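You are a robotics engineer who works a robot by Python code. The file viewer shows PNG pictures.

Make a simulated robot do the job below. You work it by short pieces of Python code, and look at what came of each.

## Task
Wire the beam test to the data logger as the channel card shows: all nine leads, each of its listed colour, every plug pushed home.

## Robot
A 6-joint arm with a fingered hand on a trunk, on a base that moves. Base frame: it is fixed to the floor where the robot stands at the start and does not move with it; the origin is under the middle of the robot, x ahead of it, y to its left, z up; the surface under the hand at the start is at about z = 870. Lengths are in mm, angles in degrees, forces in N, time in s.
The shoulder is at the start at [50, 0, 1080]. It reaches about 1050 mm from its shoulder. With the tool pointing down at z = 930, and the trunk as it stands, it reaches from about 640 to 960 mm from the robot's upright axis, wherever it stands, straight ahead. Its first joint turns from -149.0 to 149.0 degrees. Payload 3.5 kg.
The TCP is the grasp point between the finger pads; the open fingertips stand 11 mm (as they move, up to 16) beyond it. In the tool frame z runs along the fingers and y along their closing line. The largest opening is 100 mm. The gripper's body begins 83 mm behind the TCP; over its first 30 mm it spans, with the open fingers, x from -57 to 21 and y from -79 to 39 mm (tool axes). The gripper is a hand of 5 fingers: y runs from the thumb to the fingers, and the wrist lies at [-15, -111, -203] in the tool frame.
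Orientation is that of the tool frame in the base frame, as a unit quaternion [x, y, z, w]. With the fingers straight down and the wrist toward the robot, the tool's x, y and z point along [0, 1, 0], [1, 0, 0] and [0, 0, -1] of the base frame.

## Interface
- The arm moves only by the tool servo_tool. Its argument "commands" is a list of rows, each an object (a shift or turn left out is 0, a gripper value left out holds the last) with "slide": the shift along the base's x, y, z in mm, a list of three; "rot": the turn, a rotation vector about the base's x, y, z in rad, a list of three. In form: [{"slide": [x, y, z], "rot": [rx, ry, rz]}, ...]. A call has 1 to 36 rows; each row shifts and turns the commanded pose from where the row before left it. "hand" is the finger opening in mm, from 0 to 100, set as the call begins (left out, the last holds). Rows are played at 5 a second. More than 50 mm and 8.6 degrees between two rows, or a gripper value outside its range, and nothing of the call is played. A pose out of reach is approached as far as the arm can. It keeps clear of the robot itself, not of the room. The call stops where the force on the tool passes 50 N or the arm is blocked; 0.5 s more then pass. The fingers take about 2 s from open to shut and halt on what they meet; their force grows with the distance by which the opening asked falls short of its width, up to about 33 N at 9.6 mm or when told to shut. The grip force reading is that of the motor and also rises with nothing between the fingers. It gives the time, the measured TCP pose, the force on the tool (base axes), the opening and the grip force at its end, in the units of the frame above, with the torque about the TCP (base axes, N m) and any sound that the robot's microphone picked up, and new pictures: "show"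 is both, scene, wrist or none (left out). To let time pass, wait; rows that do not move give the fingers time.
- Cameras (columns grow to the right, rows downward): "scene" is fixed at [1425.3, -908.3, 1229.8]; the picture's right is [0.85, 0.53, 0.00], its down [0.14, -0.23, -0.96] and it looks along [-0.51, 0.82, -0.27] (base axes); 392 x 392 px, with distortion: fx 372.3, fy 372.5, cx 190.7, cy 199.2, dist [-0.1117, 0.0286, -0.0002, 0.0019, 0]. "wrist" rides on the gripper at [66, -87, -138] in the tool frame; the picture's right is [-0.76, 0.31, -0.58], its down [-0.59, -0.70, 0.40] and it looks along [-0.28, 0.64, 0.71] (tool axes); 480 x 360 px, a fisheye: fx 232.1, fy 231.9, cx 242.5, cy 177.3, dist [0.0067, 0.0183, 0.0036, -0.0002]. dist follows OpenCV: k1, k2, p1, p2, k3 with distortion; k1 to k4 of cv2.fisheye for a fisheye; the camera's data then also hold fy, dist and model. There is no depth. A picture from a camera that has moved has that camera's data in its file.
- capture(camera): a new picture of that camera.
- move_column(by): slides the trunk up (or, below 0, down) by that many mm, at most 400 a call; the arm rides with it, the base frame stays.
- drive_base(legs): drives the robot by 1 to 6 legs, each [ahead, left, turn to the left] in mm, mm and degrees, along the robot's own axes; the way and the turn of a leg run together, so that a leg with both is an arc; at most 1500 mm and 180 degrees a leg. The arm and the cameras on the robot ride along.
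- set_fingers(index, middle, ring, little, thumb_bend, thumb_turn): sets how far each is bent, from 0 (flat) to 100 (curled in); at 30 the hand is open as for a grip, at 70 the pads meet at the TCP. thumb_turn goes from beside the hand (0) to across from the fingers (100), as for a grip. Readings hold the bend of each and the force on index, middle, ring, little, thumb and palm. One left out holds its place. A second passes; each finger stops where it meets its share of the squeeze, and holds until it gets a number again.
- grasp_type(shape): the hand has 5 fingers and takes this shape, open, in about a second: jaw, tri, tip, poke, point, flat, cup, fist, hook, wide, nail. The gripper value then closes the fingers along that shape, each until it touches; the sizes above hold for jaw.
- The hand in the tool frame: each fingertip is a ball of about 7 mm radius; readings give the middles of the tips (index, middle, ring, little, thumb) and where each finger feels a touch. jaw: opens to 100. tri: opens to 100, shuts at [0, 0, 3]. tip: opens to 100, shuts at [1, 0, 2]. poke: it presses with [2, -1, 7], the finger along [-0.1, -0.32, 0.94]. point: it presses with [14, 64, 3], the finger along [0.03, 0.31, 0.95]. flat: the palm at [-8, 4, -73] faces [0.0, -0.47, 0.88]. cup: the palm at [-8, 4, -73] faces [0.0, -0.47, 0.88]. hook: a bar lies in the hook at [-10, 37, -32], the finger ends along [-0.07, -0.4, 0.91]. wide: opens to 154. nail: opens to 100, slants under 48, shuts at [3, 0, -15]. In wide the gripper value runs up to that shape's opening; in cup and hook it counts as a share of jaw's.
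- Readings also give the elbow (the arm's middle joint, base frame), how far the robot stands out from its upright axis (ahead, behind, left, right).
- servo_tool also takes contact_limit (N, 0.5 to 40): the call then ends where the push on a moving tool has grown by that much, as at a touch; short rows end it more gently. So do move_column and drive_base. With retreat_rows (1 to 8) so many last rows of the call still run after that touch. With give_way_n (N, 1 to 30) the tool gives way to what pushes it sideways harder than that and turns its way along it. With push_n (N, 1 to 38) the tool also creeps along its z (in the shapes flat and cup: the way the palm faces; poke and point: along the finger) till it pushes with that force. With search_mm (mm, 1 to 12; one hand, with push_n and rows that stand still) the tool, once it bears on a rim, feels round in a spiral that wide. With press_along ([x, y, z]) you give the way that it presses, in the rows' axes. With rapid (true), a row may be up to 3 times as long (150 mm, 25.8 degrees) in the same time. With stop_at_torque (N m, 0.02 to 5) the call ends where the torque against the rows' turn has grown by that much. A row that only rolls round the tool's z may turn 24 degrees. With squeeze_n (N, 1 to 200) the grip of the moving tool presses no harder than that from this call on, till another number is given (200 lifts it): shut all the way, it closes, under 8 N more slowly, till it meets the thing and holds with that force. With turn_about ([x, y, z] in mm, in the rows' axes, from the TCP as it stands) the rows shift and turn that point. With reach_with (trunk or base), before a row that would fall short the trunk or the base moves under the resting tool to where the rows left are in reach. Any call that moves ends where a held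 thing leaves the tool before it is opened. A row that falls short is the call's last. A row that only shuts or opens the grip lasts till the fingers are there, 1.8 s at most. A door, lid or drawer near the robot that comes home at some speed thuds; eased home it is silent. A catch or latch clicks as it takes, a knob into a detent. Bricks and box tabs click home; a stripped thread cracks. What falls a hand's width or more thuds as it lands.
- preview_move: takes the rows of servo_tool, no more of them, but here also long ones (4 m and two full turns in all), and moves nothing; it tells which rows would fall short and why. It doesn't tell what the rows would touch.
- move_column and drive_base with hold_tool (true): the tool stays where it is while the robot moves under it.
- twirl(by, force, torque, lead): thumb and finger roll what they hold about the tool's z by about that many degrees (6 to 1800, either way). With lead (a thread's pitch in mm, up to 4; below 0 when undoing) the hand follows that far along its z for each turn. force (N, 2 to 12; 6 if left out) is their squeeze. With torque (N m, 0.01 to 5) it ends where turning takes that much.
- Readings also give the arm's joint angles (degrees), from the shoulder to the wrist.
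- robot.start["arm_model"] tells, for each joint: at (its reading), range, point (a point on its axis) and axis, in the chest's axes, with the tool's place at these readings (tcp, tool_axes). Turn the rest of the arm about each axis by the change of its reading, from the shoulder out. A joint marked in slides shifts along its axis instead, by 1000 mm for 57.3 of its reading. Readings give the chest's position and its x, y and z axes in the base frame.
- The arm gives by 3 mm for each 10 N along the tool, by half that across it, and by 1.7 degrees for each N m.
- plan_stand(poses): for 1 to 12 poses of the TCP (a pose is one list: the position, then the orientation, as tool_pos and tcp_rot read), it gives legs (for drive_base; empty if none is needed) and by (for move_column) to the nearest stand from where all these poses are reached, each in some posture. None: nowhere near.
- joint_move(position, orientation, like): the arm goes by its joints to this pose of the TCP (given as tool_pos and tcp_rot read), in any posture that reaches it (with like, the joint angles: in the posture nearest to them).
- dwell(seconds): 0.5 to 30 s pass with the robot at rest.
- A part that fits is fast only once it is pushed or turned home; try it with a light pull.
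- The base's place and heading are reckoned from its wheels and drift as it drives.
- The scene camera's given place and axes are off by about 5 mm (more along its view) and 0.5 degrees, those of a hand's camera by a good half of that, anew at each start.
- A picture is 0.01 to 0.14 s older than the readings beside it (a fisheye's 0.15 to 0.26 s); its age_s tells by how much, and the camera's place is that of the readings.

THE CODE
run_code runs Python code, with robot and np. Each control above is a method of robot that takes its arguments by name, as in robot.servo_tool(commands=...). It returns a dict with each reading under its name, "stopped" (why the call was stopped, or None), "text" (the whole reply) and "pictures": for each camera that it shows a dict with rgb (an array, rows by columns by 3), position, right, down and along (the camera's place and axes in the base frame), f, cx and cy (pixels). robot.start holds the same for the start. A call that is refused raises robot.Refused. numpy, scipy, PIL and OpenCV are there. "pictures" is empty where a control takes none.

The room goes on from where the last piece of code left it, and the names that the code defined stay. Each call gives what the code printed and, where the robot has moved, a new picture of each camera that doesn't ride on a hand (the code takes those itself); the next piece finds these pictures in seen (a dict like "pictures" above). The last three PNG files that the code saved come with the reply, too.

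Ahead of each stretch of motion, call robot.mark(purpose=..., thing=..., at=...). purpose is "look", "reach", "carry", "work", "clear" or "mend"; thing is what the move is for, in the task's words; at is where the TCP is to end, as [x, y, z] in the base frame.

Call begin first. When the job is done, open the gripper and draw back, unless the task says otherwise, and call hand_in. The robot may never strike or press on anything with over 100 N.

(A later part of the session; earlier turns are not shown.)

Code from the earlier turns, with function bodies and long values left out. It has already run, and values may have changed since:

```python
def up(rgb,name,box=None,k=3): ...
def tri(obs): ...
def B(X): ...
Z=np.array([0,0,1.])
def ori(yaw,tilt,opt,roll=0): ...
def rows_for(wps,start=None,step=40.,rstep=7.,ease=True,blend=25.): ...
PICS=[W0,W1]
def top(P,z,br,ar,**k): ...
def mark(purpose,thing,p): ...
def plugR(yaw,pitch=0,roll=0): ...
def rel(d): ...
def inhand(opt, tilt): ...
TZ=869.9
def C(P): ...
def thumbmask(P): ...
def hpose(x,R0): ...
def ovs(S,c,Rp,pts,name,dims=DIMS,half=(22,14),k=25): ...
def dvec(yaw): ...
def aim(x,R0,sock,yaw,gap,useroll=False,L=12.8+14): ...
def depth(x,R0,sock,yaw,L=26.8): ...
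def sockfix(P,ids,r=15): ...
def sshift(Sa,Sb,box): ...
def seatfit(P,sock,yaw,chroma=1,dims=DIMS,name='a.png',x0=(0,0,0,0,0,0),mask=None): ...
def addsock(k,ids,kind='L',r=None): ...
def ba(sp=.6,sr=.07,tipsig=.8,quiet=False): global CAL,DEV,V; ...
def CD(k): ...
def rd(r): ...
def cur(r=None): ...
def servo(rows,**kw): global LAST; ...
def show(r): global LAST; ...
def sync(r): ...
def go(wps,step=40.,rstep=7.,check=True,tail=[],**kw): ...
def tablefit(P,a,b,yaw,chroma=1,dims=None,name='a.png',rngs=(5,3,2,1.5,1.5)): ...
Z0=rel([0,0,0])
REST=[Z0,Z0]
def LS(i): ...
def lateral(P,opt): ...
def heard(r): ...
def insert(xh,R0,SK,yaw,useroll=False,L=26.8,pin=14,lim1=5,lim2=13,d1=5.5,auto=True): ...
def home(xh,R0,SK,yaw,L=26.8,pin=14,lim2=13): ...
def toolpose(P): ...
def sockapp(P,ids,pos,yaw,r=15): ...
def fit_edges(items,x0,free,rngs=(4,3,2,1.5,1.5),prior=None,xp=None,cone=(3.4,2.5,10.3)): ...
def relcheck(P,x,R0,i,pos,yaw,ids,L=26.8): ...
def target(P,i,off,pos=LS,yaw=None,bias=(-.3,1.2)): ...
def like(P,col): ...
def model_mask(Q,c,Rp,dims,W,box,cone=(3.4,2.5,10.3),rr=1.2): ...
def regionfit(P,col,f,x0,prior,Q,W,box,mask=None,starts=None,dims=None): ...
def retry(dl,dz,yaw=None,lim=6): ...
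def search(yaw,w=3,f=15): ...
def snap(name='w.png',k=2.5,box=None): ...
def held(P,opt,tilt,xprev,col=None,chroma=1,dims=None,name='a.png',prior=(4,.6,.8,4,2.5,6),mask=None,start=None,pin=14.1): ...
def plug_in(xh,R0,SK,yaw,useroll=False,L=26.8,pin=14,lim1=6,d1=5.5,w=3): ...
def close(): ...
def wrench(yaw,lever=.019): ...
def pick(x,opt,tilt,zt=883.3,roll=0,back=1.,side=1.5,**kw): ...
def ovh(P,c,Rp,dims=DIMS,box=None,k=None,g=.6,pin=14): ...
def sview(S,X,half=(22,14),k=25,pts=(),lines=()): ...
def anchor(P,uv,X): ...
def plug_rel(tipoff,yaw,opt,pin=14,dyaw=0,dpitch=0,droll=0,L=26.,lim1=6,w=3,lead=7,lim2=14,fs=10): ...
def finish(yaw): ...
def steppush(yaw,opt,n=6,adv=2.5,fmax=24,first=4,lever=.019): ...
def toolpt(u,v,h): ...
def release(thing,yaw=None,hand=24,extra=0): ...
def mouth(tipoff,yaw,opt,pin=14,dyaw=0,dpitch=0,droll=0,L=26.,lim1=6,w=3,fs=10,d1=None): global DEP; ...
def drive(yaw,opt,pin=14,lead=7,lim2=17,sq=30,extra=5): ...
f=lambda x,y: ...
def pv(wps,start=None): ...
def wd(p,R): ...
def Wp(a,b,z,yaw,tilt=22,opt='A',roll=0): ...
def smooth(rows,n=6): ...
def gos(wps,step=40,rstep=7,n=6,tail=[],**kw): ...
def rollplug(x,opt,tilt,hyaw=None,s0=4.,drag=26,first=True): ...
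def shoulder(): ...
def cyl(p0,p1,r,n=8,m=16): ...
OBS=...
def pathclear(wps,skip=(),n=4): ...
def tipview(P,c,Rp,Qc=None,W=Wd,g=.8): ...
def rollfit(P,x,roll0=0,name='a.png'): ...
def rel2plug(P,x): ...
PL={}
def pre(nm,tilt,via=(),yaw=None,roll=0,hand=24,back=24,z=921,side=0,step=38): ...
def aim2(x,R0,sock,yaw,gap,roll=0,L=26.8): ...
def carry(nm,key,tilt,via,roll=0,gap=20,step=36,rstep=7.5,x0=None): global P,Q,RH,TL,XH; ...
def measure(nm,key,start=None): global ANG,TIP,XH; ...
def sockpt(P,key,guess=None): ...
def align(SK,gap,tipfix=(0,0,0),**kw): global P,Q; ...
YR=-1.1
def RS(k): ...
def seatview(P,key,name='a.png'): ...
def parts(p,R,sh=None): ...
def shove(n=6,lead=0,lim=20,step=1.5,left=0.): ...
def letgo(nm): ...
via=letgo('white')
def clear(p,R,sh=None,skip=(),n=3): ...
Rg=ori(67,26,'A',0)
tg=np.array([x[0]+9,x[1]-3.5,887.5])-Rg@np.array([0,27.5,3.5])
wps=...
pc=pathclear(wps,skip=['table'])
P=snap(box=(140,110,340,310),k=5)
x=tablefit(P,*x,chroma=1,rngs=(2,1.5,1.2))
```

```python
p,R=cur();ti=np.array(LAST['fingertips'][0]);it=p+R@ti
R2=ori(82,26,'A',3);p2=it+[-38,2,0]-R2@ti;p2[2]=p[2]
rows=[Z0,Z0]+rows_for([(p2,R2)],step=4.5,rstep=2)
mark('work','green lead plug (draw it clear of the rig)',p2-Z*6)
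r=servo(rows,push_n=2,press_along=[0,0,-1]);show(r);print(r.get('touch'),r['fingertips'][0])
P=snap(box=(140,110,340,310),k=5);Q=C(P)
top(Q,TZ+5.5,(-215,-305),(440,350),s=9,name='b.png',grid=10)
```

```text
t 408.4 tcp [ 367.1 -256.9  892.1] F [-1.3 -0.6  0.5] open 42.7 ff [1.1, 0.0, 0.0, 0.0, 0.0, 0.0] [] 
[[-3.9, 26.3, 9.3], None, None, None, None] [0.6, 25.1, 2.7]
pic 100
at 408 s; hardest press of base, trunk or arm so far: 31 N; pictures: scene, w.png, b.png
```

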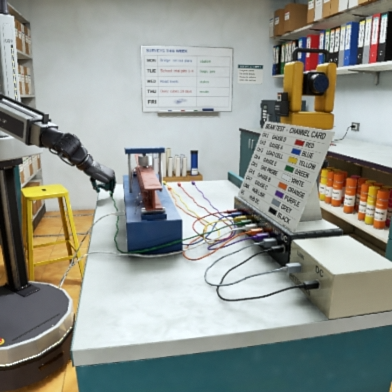

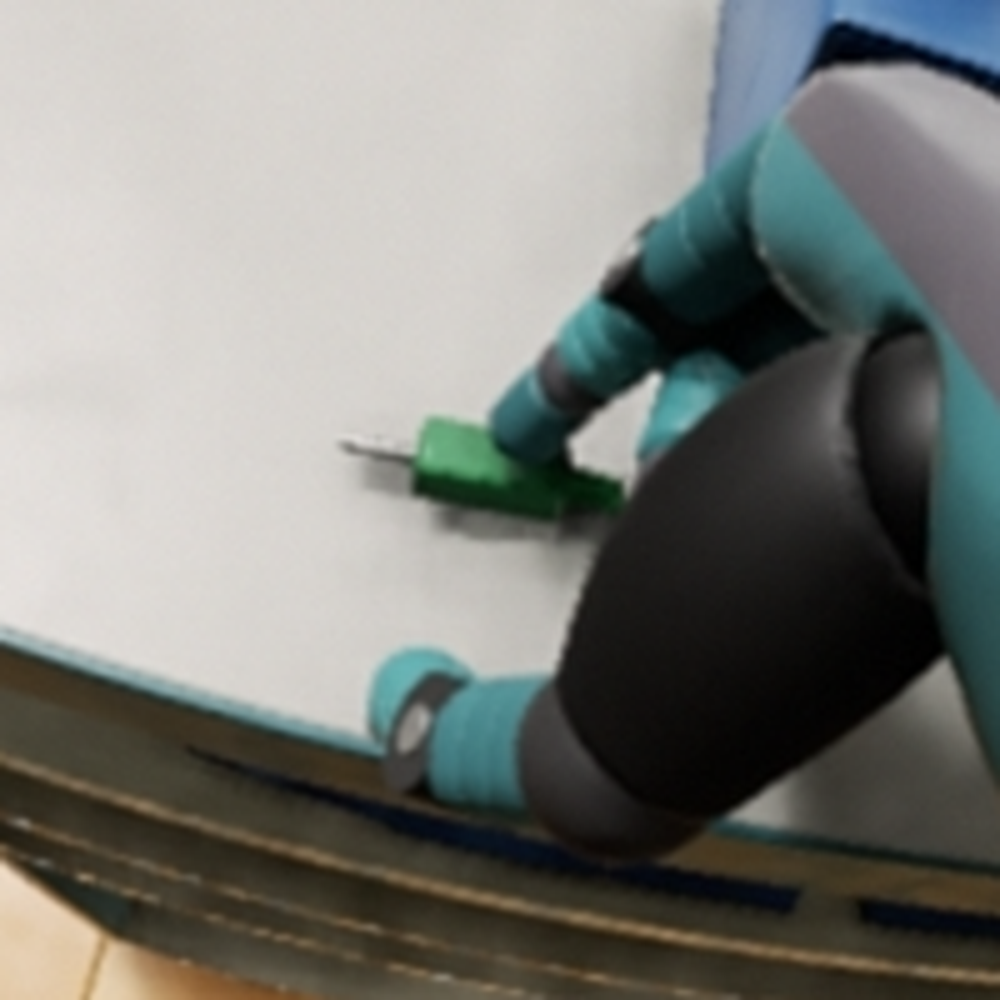

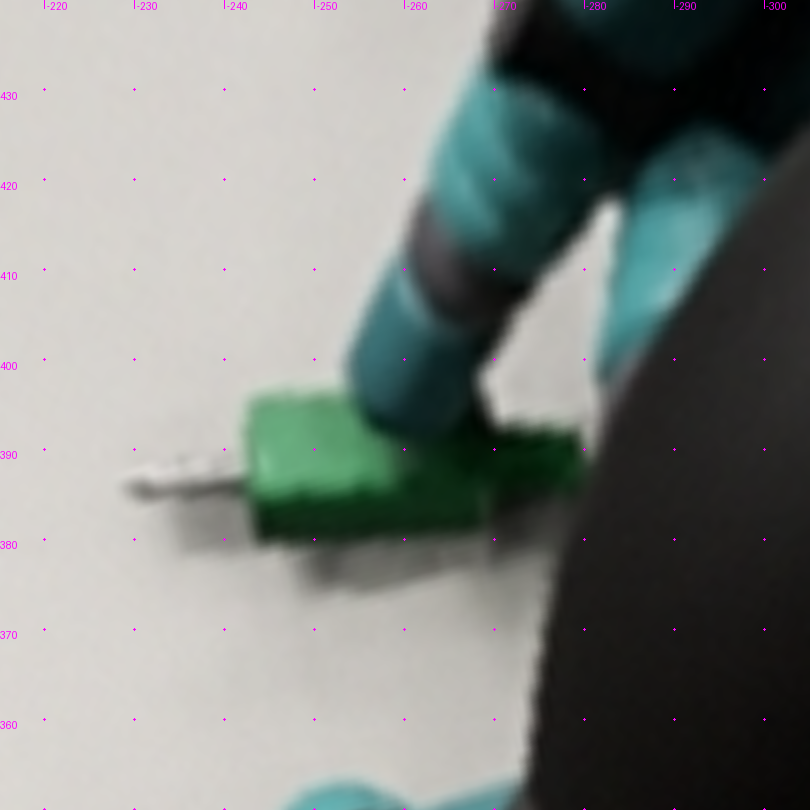

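```python
x=tablefit(P,388,-256,93.5,chroma=1,rngs=(2,1.5,1.2),name=None)
def grasp_pose(x,tilt,roll=5,skew=0,back=5.5,side=.5,zt=881.8):
    return np.array([x[0],x[1],zt])-dvec(x[2])*back+dvec(x[2]+90)*side,ori(x[2]+skew,tilt,'A',roll)
def close2(sq=22,push=3):
    r=servo([Z0]*2,hand=0,squeeze_n=sq,push_n=push,press_along=[0,0,-1]);show(r);print(r['fingertips'][0],r['fingertips'][4],r.get('touch'))
    if not(2.5<r['opening']<22) or min(r['finger forces'][0],r['finger forces'][4])<4: raise RuntimeError('grip?')
    return r
tg,Rg=grasp_pose(x,26,roll=3,skew=-11,side=1.5,zt=882);print(clear(tg,Rg,skip=['table']))
p,R=cur();mark('reach','green lead plug',tg)
r=servo([rel([0,0,3]),rel([2,0,3])])
r=go([(tg+[-3,0,17],Rg),(tg+[0,0,13],Rg)],step=8,tail=REST,hand=21)
P=snap(box=(140,110,340,310),k=5);Q=C(P)
x=tablefit(P,*x,chroma=1,rngs=(3,2,1.5,1.2));rel2plug(P,x)
```

```text
plug on bench [ 388.1 -255.5   93.1] 0.21
[(5, 'palm', 'rig'), (45, 'palm', 'beam'), (62, 'thumb', 'rig')]
t 410.9 tcp [ 385.1 -261.1  895.3] F [ 0.2 -0.4 -0.4] open 21.1 ff [0.0, 0.1, 0.1, 0.0, 0.0, 0.0] [] 
pic 101
plug on bench [ 386.  -256.2   95.5] 0.19
index vs plug (fwd,left,up) [ -6.6 -16.8  21.9]
thumb vs plug (fwd,left,up) [ 0.5 17.9 24.7]
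at 411 s; hardest press of base, trunk or arm so far: 31 N; pictures: scene, w.png, a.png
```

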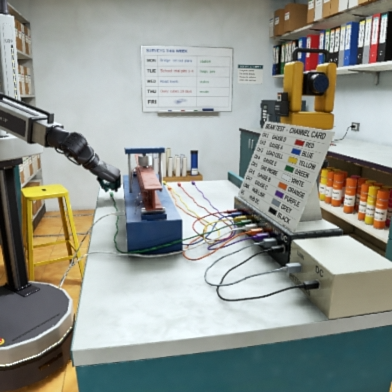

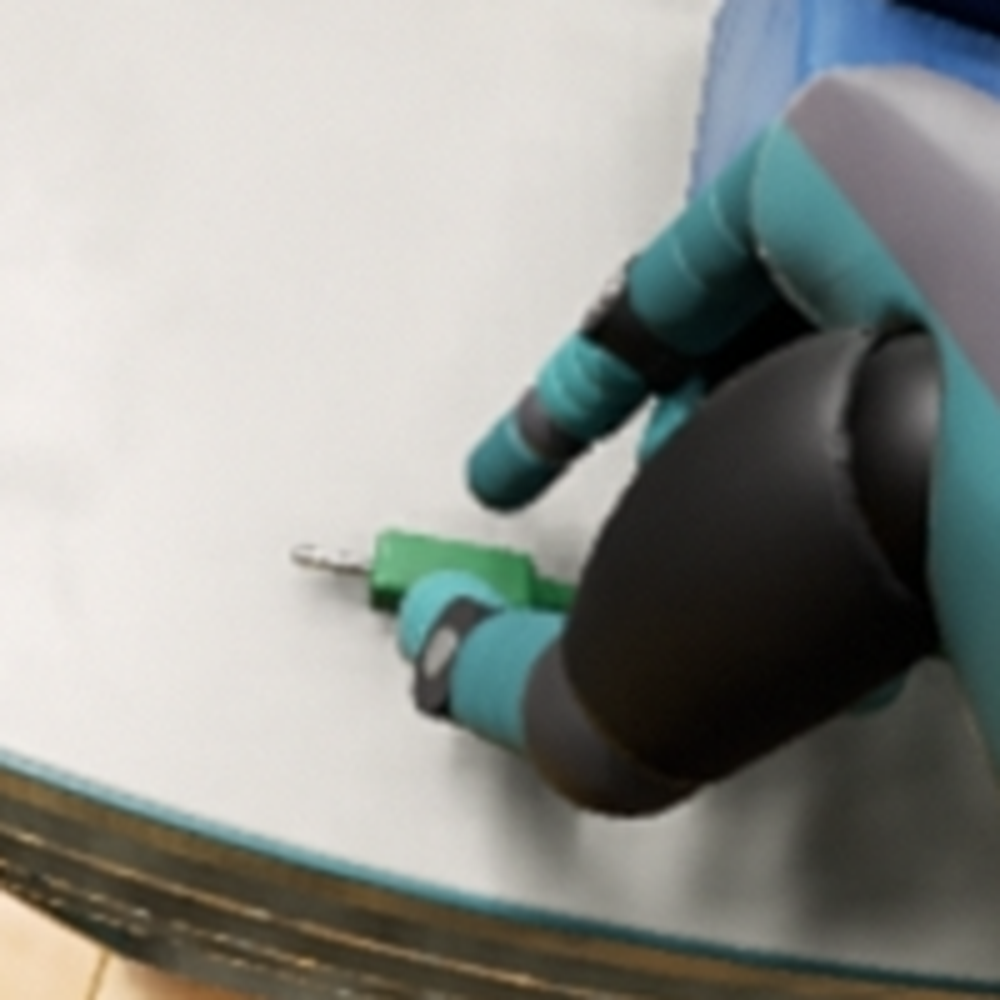

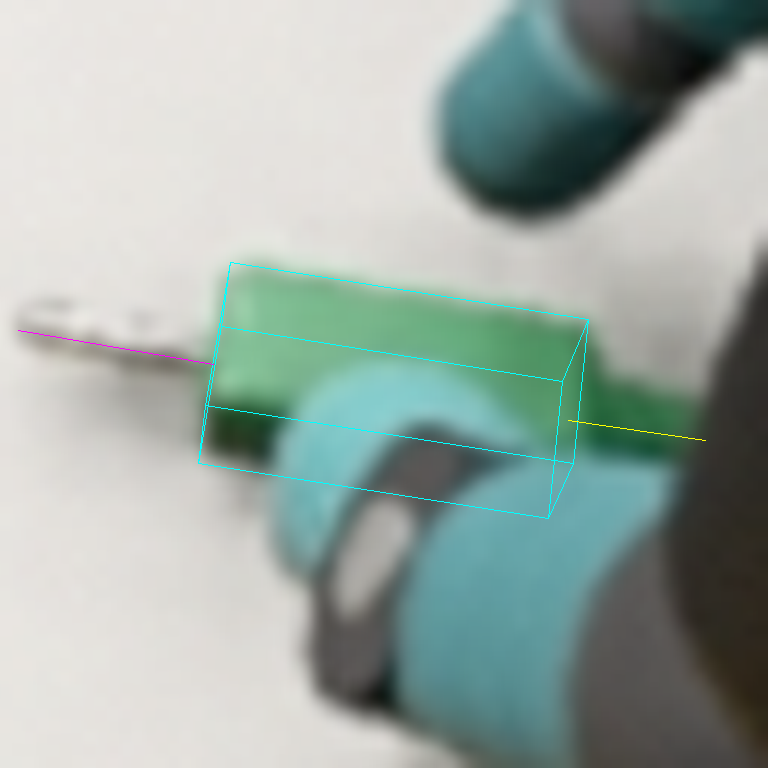

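```python
p,R=cur();tg=np.r_[p[:2],882.]-dvec(x[2])*1.8
r=go([(tg,R)],step=8);assert max(r['finger forces'][1:4])<3
r=close2()
p,R=cur()
P=carry('green','E',26,[(p+[-4,-4,28],R),(np.array([374,-335,975.]),ori(68,26,'A')),(np.array([368,-520,1015.]),ori(25,26,'A')),(np.array([362,-720,1000.]),ori(0,26,'A')),(np.array([362,-772,950.]),ori(YR,26,'A'))],gap=16,step=42)
measure('green','E');SK,ax=sockpt(P,'E');print(SK,ax)
```

```text
t 411.8 tcp [ 385.9 -264.3  883.1] F [0.4 0.3 1.2] open 21.1 ff [1.4, 0.0, 0.0, 0.0, 0.0, 0.0] [] 
t 414.3 tcp [ 386.6 -263.3  882.1] F [-0.  1.  4.] open 5.8 ff [20.4, 0.0, 0.1, 0.0, 23.3, 0.0] [] 
[1.2, 12.0, 3.4] [1.5, -8.9, 1.0] [[1.5, 8.3, 2.9], None, None, None, [-0.7, -4.3, 2.7]]
clear (9, 'palm', 'rig', 0) [ 374.7 -776.8  920.3]
t 419.3 tcp [ 375.2 -776.8  917.6] F [-0.8  0.8 -0.4] open 5.9 ff [9.0, 0.1, 0.1, 0.0, 9.0, 0.0] [] 
pic 102
[1.2, 12.0, 3.4] [3.6, -10.4, 3.7] [[2.0, 7.2, 2.3], None, None, None, [3.3, -4.7, 3.4]]
held [ 8.  -1.8 -6.  -6.4  0.3 -0.6  0.3] tip [34.6 -4.8 -5.9] 0.3
tip [ 410.2 -782.1  912.2] seen on z914 [ 409.8 -781. ] ang [-6.3 -0.4 -1. ] nominal socket [ 422.9 -780. ]
[ 424.3 -777.5  914. ] [ 5.4 21.9]
at 419 s; hardest press of base, trunk or arm so far: 31 N; pictures: scene, w.png, c.png, a.png
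```

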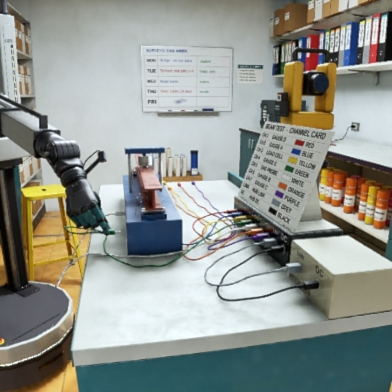

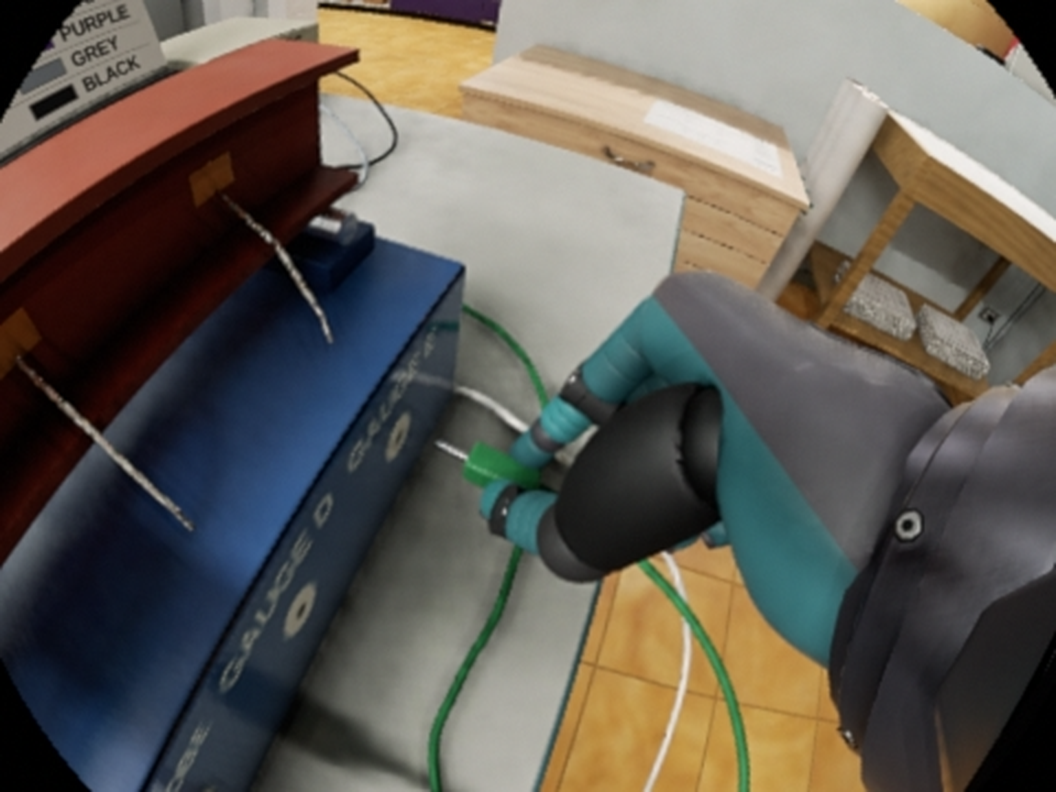

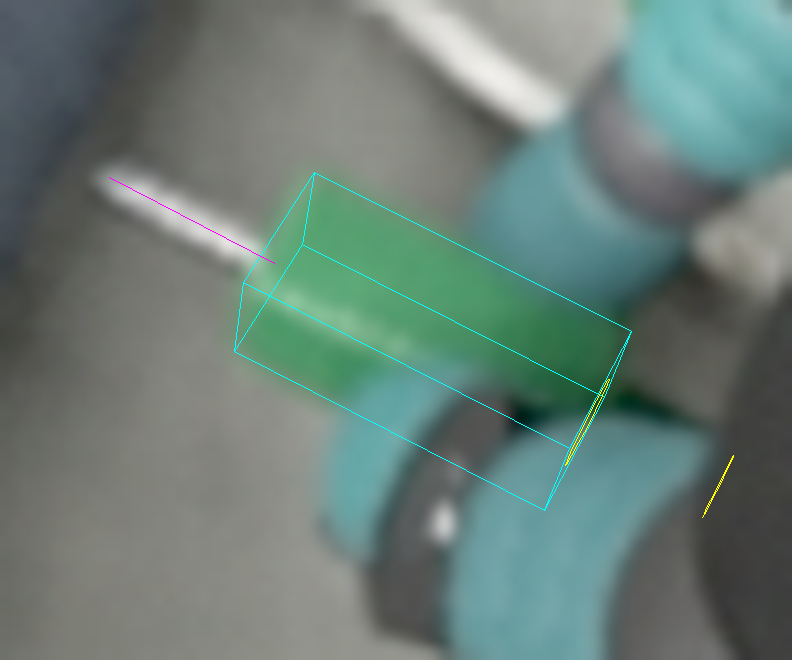

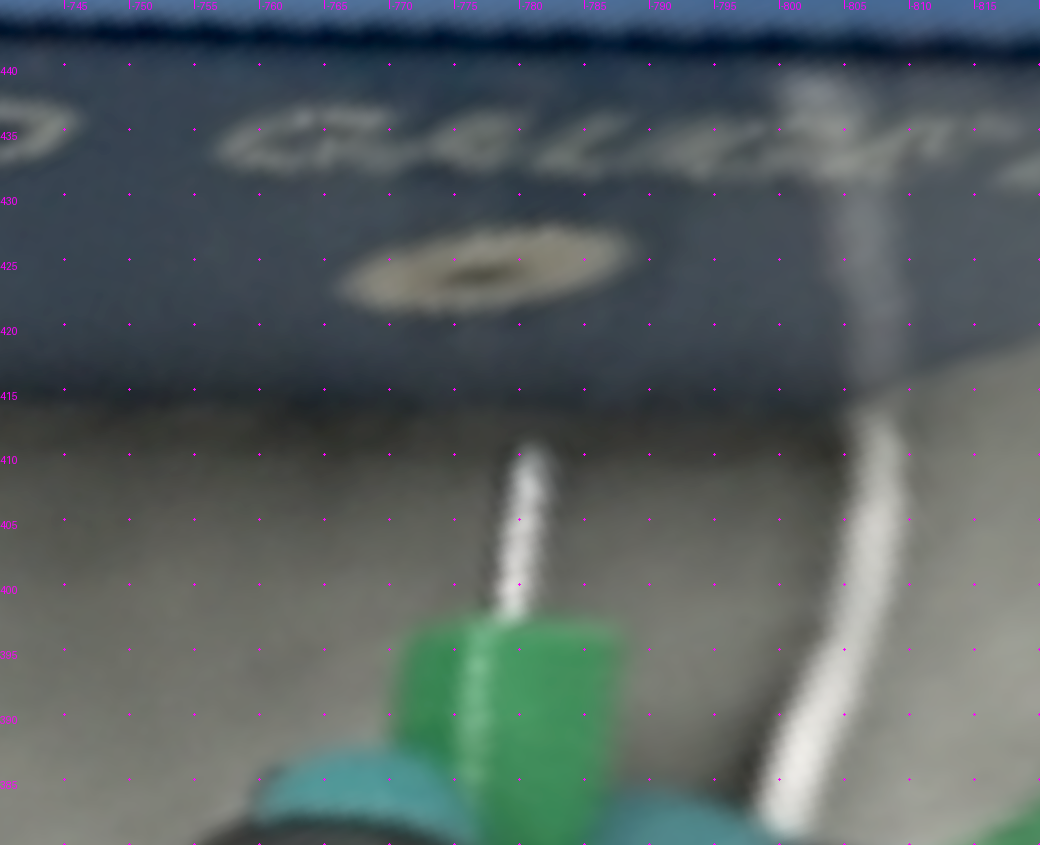

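```python
mark('work','green lead plug into GAUGE E',SK+[-16,2,4])
align(SK+[0,.2,.2],6.5)
measure('green','E',start=XH);SK2,ax=sockpt(P,'E',SK[:2]);print(SK2,ax)
```

```text
t 420.8 tcp [ 381.8 -776.2  921. ] F [-0.1 -0.9 -0.8] open 6.5 ff [9.3, 0.1, 0.0, 0.0, 9.4, 0.1] [] 
pic 103
held [ 7.8 -1.6 -5.9 -3.1  0.3 -0.6  0.3] tip [34.5 -3.  -5.7] 0.19
tip [ 417.  -776.9  915.2] seen on z914 [ 417.3 -777.6] ang [ 3.2  0.1 -0.6] nominal socket [ 422.9 -780. ]
[ 424.  -780.3  914. ] [ 5.3 22.2]
at 421 s; hardest press of base, trunk or arm so far: 31 N; pictures: scene, c.png, a.png
```

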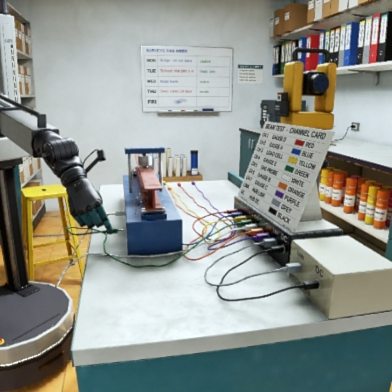

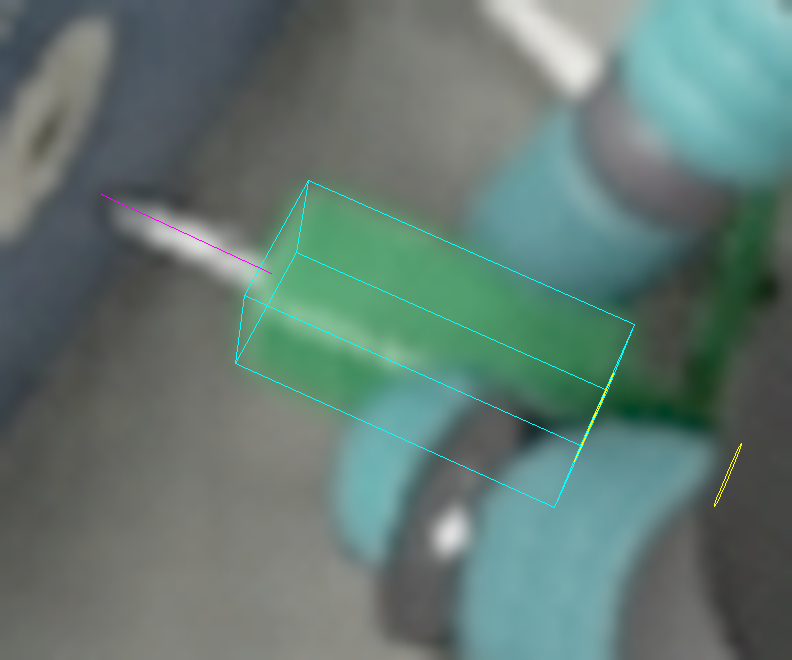

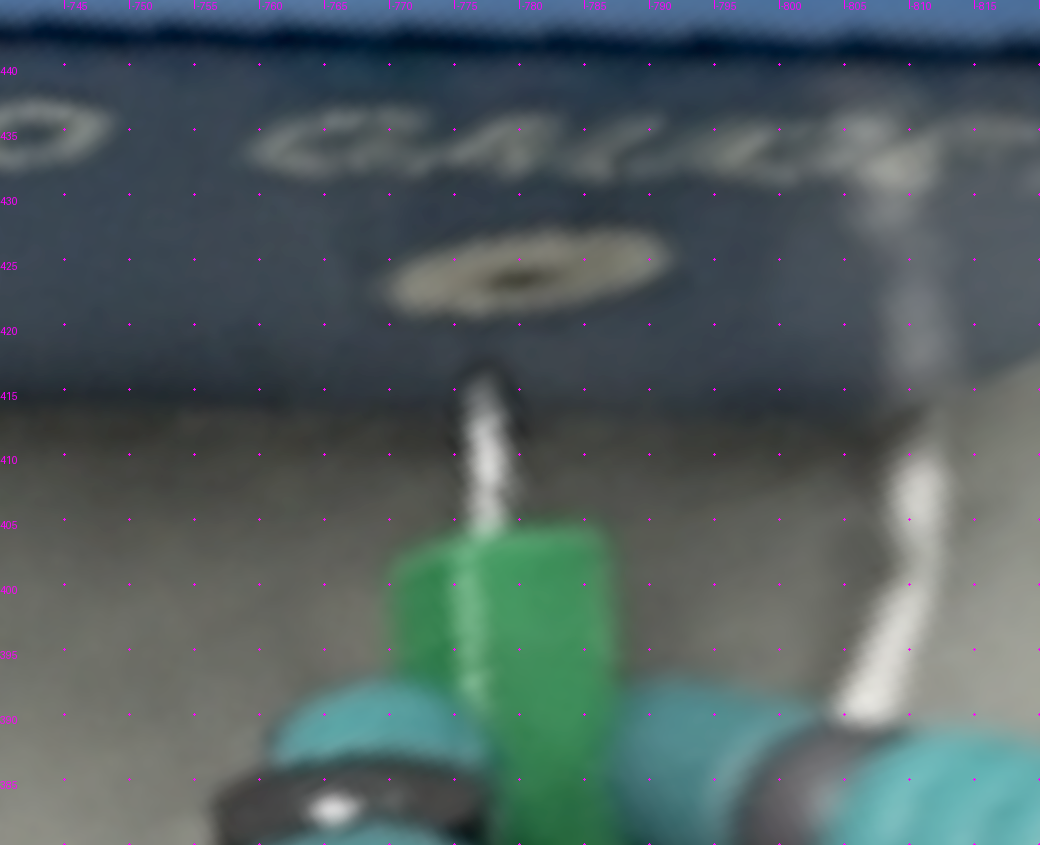

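```python
def spacing(P,k1,k2): return sockpt(P,k1)[0][1]-sockpt(P,k2)[0][1]
print(spacing(PICS[102],'D','E'),spacing(PICS[103],'D','E'),spacing(PICS[92],'LOAD','SAG'),cur()[0],toolpose(P)[0])
def feed(tipseen,sockseen,zoff=None,bias=0.,depth=9.):
    """tipseen/sockseen: (a,b) of pin tip and hole as projected on z=914 in the last picture"""
    Rs=plugR(YR);d=Rs[:,0];p,R=toolpose(P);pe,Re=cur();cam=B(C(P)['position'])
    z=TIP[2]+(pe[2]-p[2])-914+bias if zoff is None else zoff
    k=z/(cam[2]-914);tt=np.array([tipseen[0]+(cam[0]-tipseen[0])*k,tipseen[1]+(cam[1]-tipseen[1])*k,914+z])
    t=Rs.T@(tt-np.r_[sockseen,914.]);print('tip vs hole',t)
    arm=TIP-p;dR=Rs@plugR(-ANG[0],ANG[1],0)@Rs.T
    p1=pe+Rs@(np.array([-2.5,0,0])-t)+(arm-dR@arm);dep=lambda:(cur()[0]-p1)@d-2.5
    r=servo(rows_for([(p1,dR@Re)],step=4,rstep=2,ease=False)+[rel(d*1.5)]*5,contact_limit=5.5);show(r);print('depth %.1f'%dep())
    base=0
    if r['stopped'] and dep()<3:
        base=dep();r=search(YR,3,8);print('after search %.1f'%dep(),'side',(Rs.T@(cur()[0]-p1))[1:])
        if dep()-base<2.5: print('NOT FOUND');return False
        return True
    F=Rs.T@B(r['force']);lat=np.clip(np.array([0,F[1],F[2]])*.25,-1.2,1.2)*(np.hypot(F[1],F[2])>1.8)
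    r=servo([rel(d*1.6+Rs@lat)]+[rel(d*1.8)]*3,contact_limit=5);show(r);print('depth %.1f'%dep());return True
ok=feed((417.,-777.2),(423.7,-780.0))
P=snap(name=None);Q=C(P);seatview(P,'E')
```

```text
72.06421074924697 72.37654793980607 72.23094953054397 [ 382.  -775.9  921.2] [ 382.3 -777.   921.2]
tip vs hole [-7.1  3.3  1.2]
t 422.6 tcp [ 391.7 -777.5  921. ] F [-1.2 -1.2 -1. ] open 6.6 ff [10.0, 0.0, 0.0, 0.0, 8.9, 0.0] [] 
depth 3.9
t 424.4 tcp [ 396.3 -777.3  920.4] F [-3.7 -0.3 -0.2] open 5.3 ff [20.1, 0.0, 0.0, 0.0, 19.9, 0.0] [] STOP: stopped in row 4: the force on the tool changed by as much as was asked; the commanded pos
depth 7.2
pic 104
at 424 s; hardest press of base, trunk or arm so far: 31 N; pictures: scene, a.png
```

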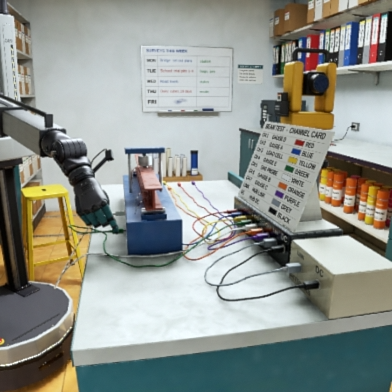

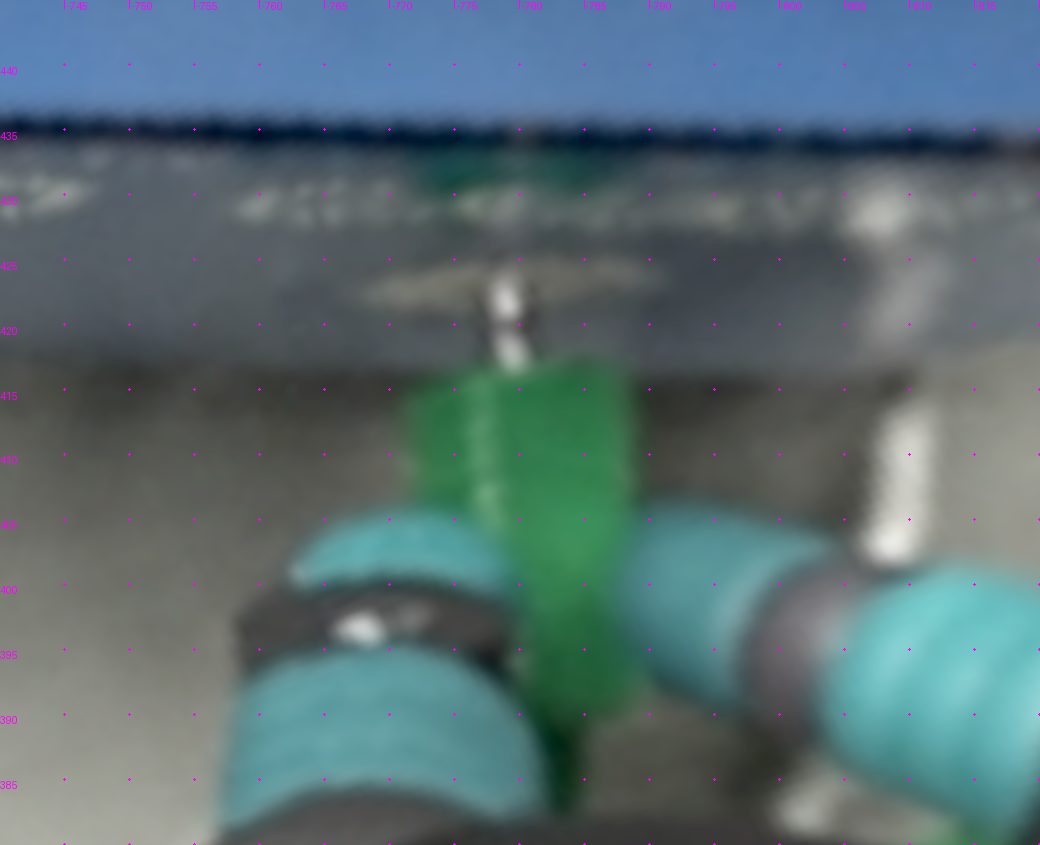

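```python
print(LAST['touch'][0],LAST['touch'][4])
r=shove(8,lead=10,lim=16,left=1.6)
P=snap(name=None);Q=C(P);seatview(P,'E')
```

```text
[0.6, 7.6, 2.9] [1.2, -4.0, 2.1]
t 426.4 tcp [ 406.4 -776.8  921.1] F [-13.    2.1  -0.1] open 5.4 ff [20.2, 0.0, 0.0, 0.0, 21.4, 0.0] ['heard: snap'] 
[-0.2, 7.9, 2.7] [-1.2, -5.1, 1.7] [[-12.99, 1.85, -0.1], [0.03, 0.04, -0.06], [0.03, -0.02, -0.1]]
pic 105
at 426 s; hardest press of base, trunk or arm so far: 31 N; pictures: scene, a.png
```

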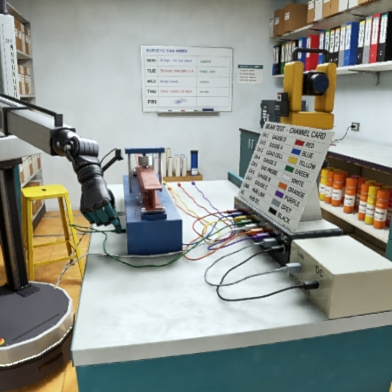

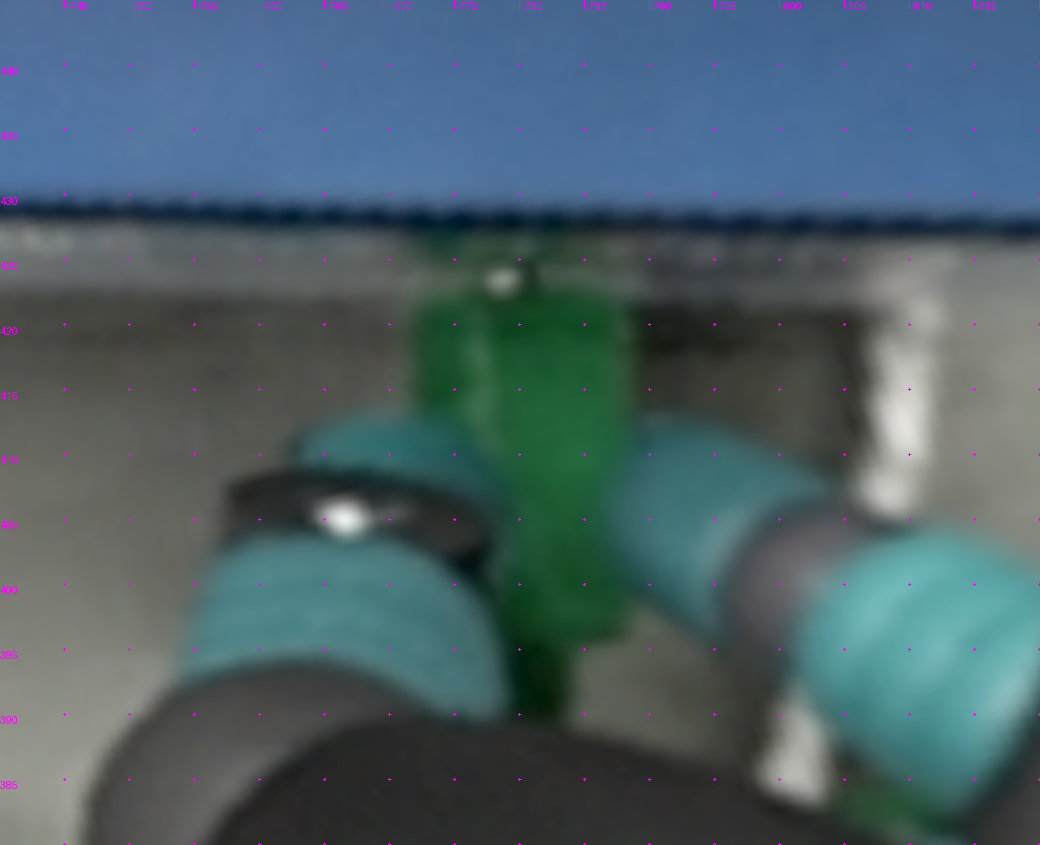

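```python
r=shove(3,lead=1,lim=7,step=1.4)
P=snap(name=None);Q=C(P);seatview(P,'E')
```

```text
t 427.6 tcp [ 406.7 -775.2  921.2] F [-14.7   2.    0.9] open 5.6 ff [19.3, 0.1, 0.1, 0.0, 21.1, 0.0] [] 
[0.0, 7.7, 3.2] [-2.1, -3.2, 2.4] [[-14.75, 1.68, 0.9], [0.01, 0.03, -0.11], [0.01, -0.01, -0.15]]
pic 106
at 428 s; hardest press of base, trunk or arm so far: 31 N; pictures: scene, a.png
```

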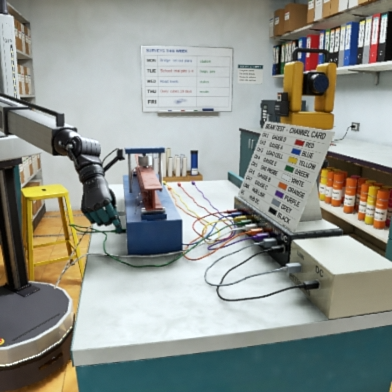

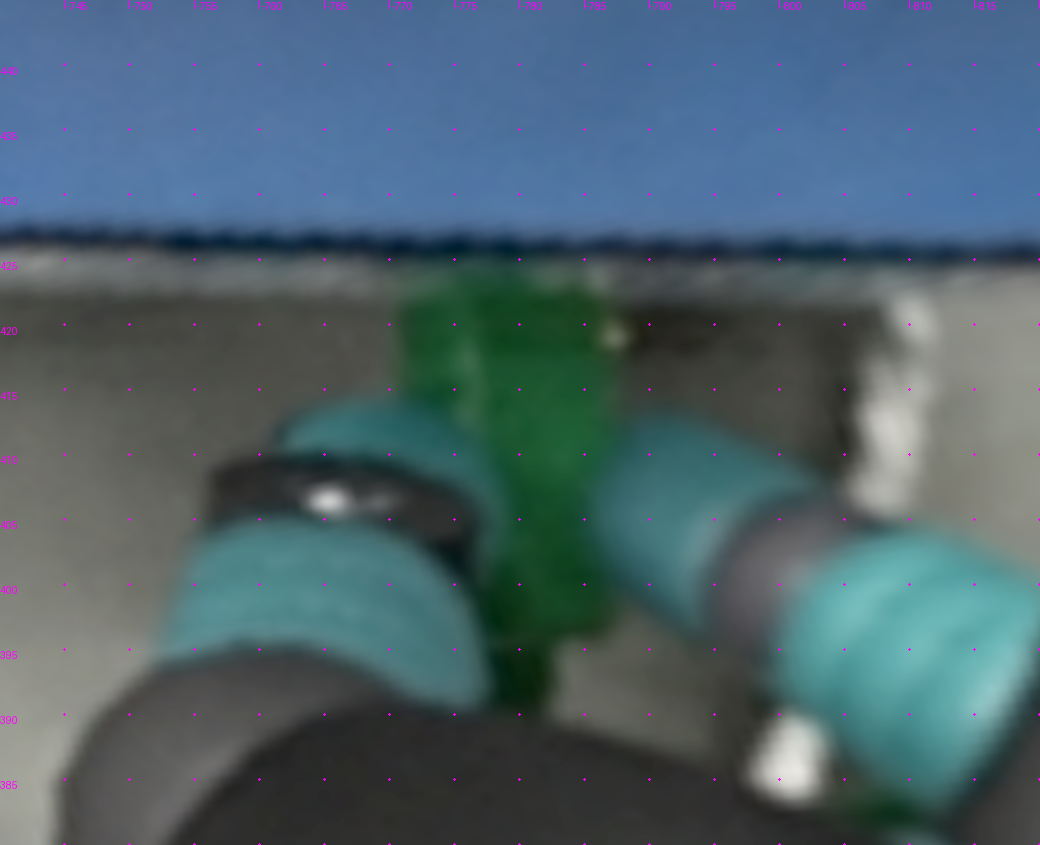

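```python
via=letgo('green')
PL['red']=np.array([666.5,-148,88.])
tg,Rg=grasp_pose(PL['red'],26);print(clear(tg,Rg))
P,x=pre('red',26,via=via+[(np.array([390,-700,1080.]),ori(8,26,'A')),(np.array([480,-520,1150.]),ori(42,26,'A',2)),(np.array([620,-260,1090.]),ori(78,26,'A',5)),(np.array([662,-185,980.]),ori(88,26,'A',5))],roll=5,hand=21,step=46,back=27)
```

```text
t 429.4 tcp [ 407.2 -775.3  919.9] F [ 0.1  0.  -0.1] open 21.6 ff [0.0, 0.0, 0.0, 0.1, 0.0, 0.0] [] 
[(3, 'palm', 'table'), (10, 'pitch', 'beam'), (18, 'thumb', 'table')]
clear (11, 'thumb', 'rig', 0)
t 434.6 tcp [ 667.6 -174.7  920.7] F [0.6 0.2 0.6] open 21.6 ff [0.1, 0.0, 0.1, 0.0, 0.0, 0.0] [] 
pic 107
plug on bench [ 667.9 -148.3   90. ] 0.36
at 435 s; hardest press of base, trunk or arm so far: 31 N; pictures: scene, w.png, a.png
```

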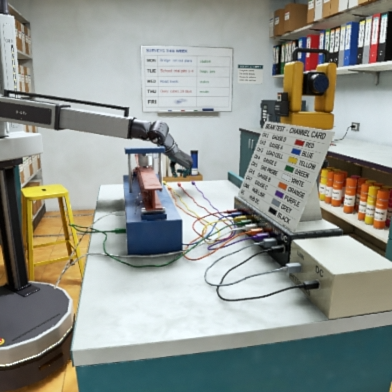

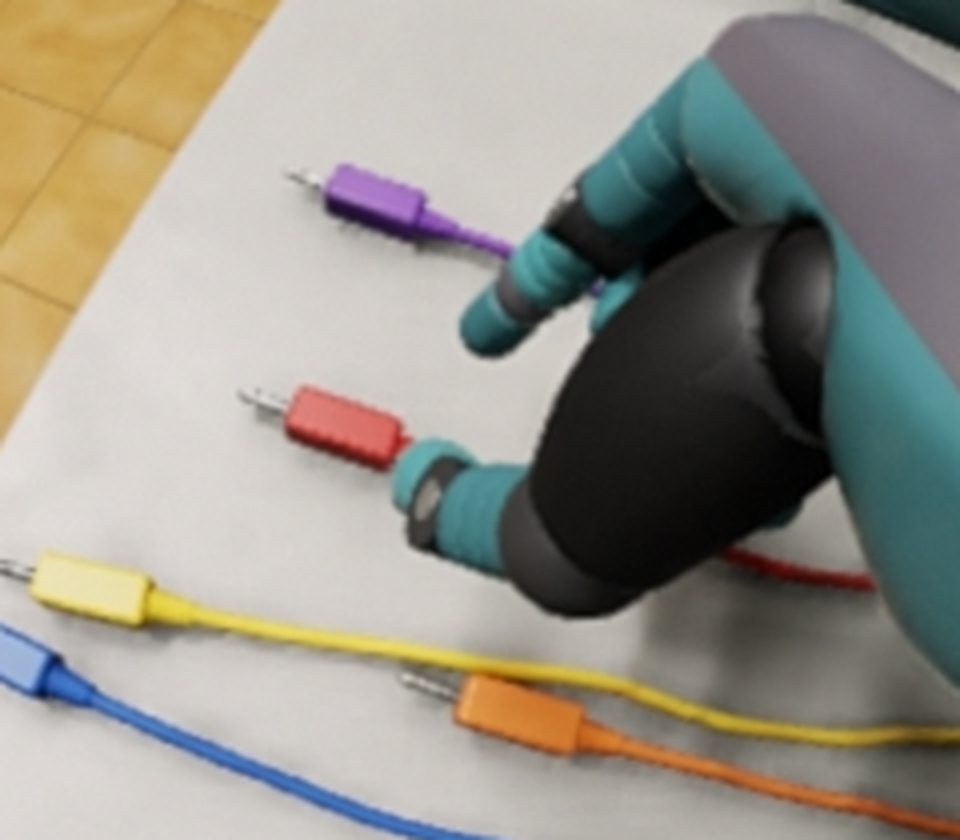

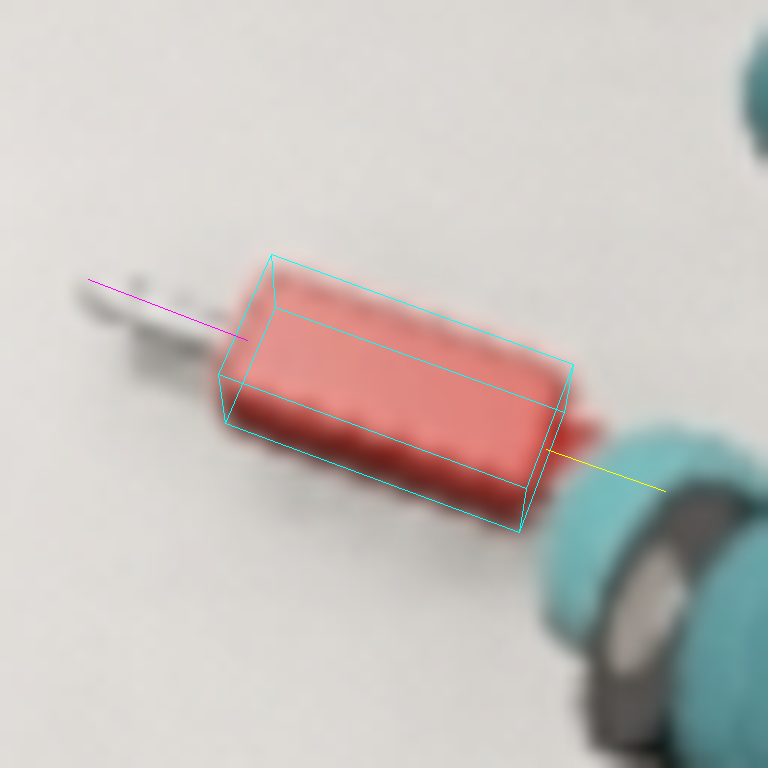

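```python
def grab(nm,x,tilt,roll=5,skew=0,back=6.3,side=.5,zt=882.2,minc=10):
    tg,Rg=grasp_pose(x,tilt,roll,skew,back,side,zt);c=clear(tg,Rg,skip=['table'],n=1);print(c);assert c[0][0]>=minc
    p,R=toolpose(P);pe,Re=cur();tg=tg+np.r_[(pe-p)[:2],0]*.6
    mark('reach',nm+' lead plug',tg)
    r=go([(tg+[0,0,14]-dvec(x[2])*4,Rg),(tg,Rg)],step=15);assert not r['stopped'] and max(r['finger forces'])<5,r.get('touch')
    return close2()
r=grab('red',x,23)
p,R=cur()
wps=[(p+[0,-4,30],R),Wp(655,-255,1095,82,23),Wp(610,-420,1225,66,25),Wp(540,-560,1245,50,26),Wp(440,-660,1195,40,26),Wp(378,-690,1085,30,25),Wp(366,-698,1000,16,23,roll=3)]
print(pathclear(wps,skip=['table'])[1],[round(float(np.linalg.norm(w[0]+w[1]@np.array([-15,-111,-203.])-shoulder()))) for w in wps])
mark('carry','red lead plug to GAUGE D',RS('D')+[-50,3,6])
r=go(wps,step=42,rstep=7,tail=REST)
P=snap(k=2.2);Q=C(P);S=robot.capture(camera='scene')['pictures']['scene'];up(S['rgb'],'s.png',(50,110,300,300),4)
```

```text
[(16, 'pitch', 'beam')]
t 435.9 tcp [ 666.3 -155.3  884. ] F [-0.4  0.1  0.5] open 21.6 ff [0.2, 0.1, 0.0, 0.1, 0.0, 0.0] [] 
t 438.2 tcp [ 667.1 -155.8  881. ] F [-1.2  0.7  3.6] open 9.2 ff [20.2, 0.0, 0.0, 0.0, 20.4, 0.0] [] 
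[0.8, 11.9, 2.7] [0.7, -7.9, 1.4] [[0.8, 8.6, 3.3], None, None, None, [0.6, -3.0, 1.9]]
(18, 'pitch', 'beam', 0) [736, 725, 764, 781, 768, 728, 717]
t 444.4 tcp [ 365.9 -697.1  998.7] F [-0.4 -0.1 -0.4] open 6.1 ff [19.9, 0.0, 0.0, 0.1, 19.9, 0.0] [] 
pic 108
at 444 s; hardest press of base, trunk or arm so far: 31 N; pictures: scene, w.png, s.png
```

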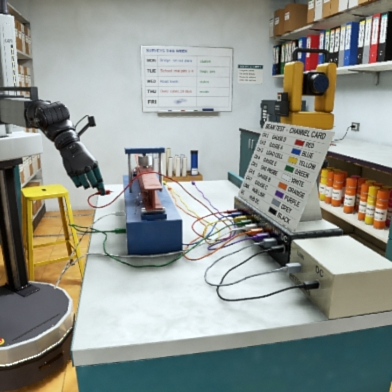

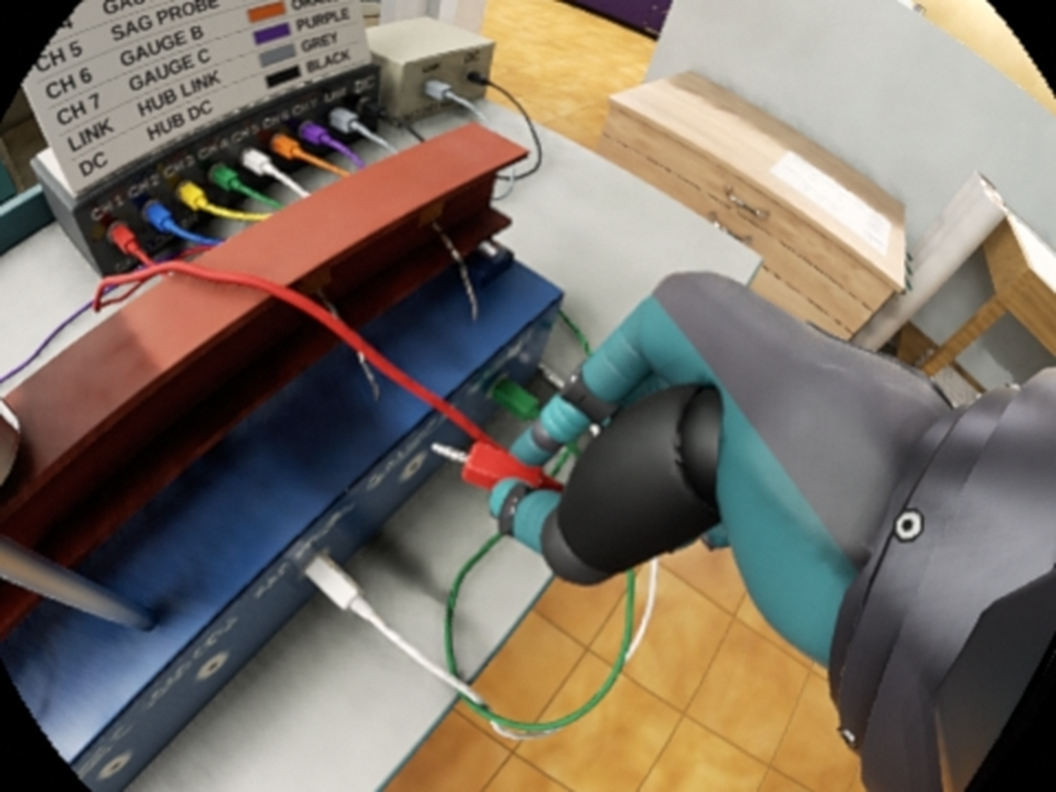

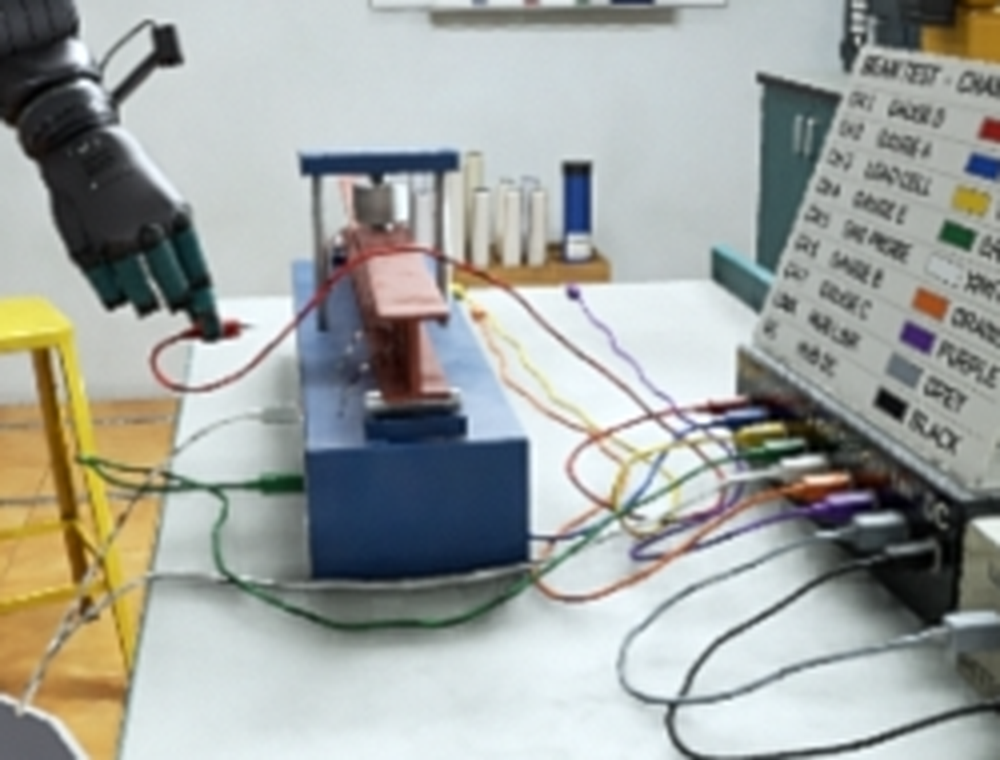

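```python
def curve3d(Q,wpts,S,spts):
    sp=np.array(spts,float);t=np.linspace(0,len(sp)-1,200);sd=np.stack([np.interp(t,range(len(sp)),sp[:,k]) for k in (0,1)],1);out=[]
    for u_,v_ in wpts:
        best=min((tri([(Q,u_,v_),(S,*s)]) for s in sd),key=lambda z:z[1][0]);out.append(B(best[0]));print(out[-1],best[1])
    return out
sp=[(50+x_/4-.4-2.0*0,110+y_/4-.4) for x_,y_ in [(440,255),(400,247),(360,255),(325,285),(290,325),(245,368),(205,388),(170,386),(153,368),(165,345),(195,333)]]
wp=[(x_/2.2-.3,y_/2.2-.3) for x_,y_ in [(170,267),(250,281),(320,312),(370,355),(420,392),(475,432)]]
curve3d(Q,wp,S,sp);TL=23;RH=inhand('A',23);XH=np.array([6.5,-2,-5.5,0,0,0]);measure('red','D')
```

```text
[ 511.7 -657.4 1031. ] [0.1, 0.1]
[ 477.3 -674.1 1033.5] [0.1, 0.1]
[ 456.2 -687.9 1022.3] [0.0, 0.0]
[ 438.3 -695.  1006.6] [0.1, 0.1]
[ 420.5 -703.9  990.7] [0.2, 0.2]
[ 397.3 -714.2  972.2] [0.4, 0.4]
held [ 8.5 -2.8 -5.5  4.5 -0.2 -0.1  0.4] tip [35.2 -0.6 -5.6] 0.43
tip [ 400.5 -687.8  992.9] seen on z914 [ 424.7 -720.3] ang [21.8  0.1  2.9] nominal socket [ 424.3 -708. ]
at 444 s; hardest press of base, trunk or arm so far: 31 N; pictures: c.png, a.png
```

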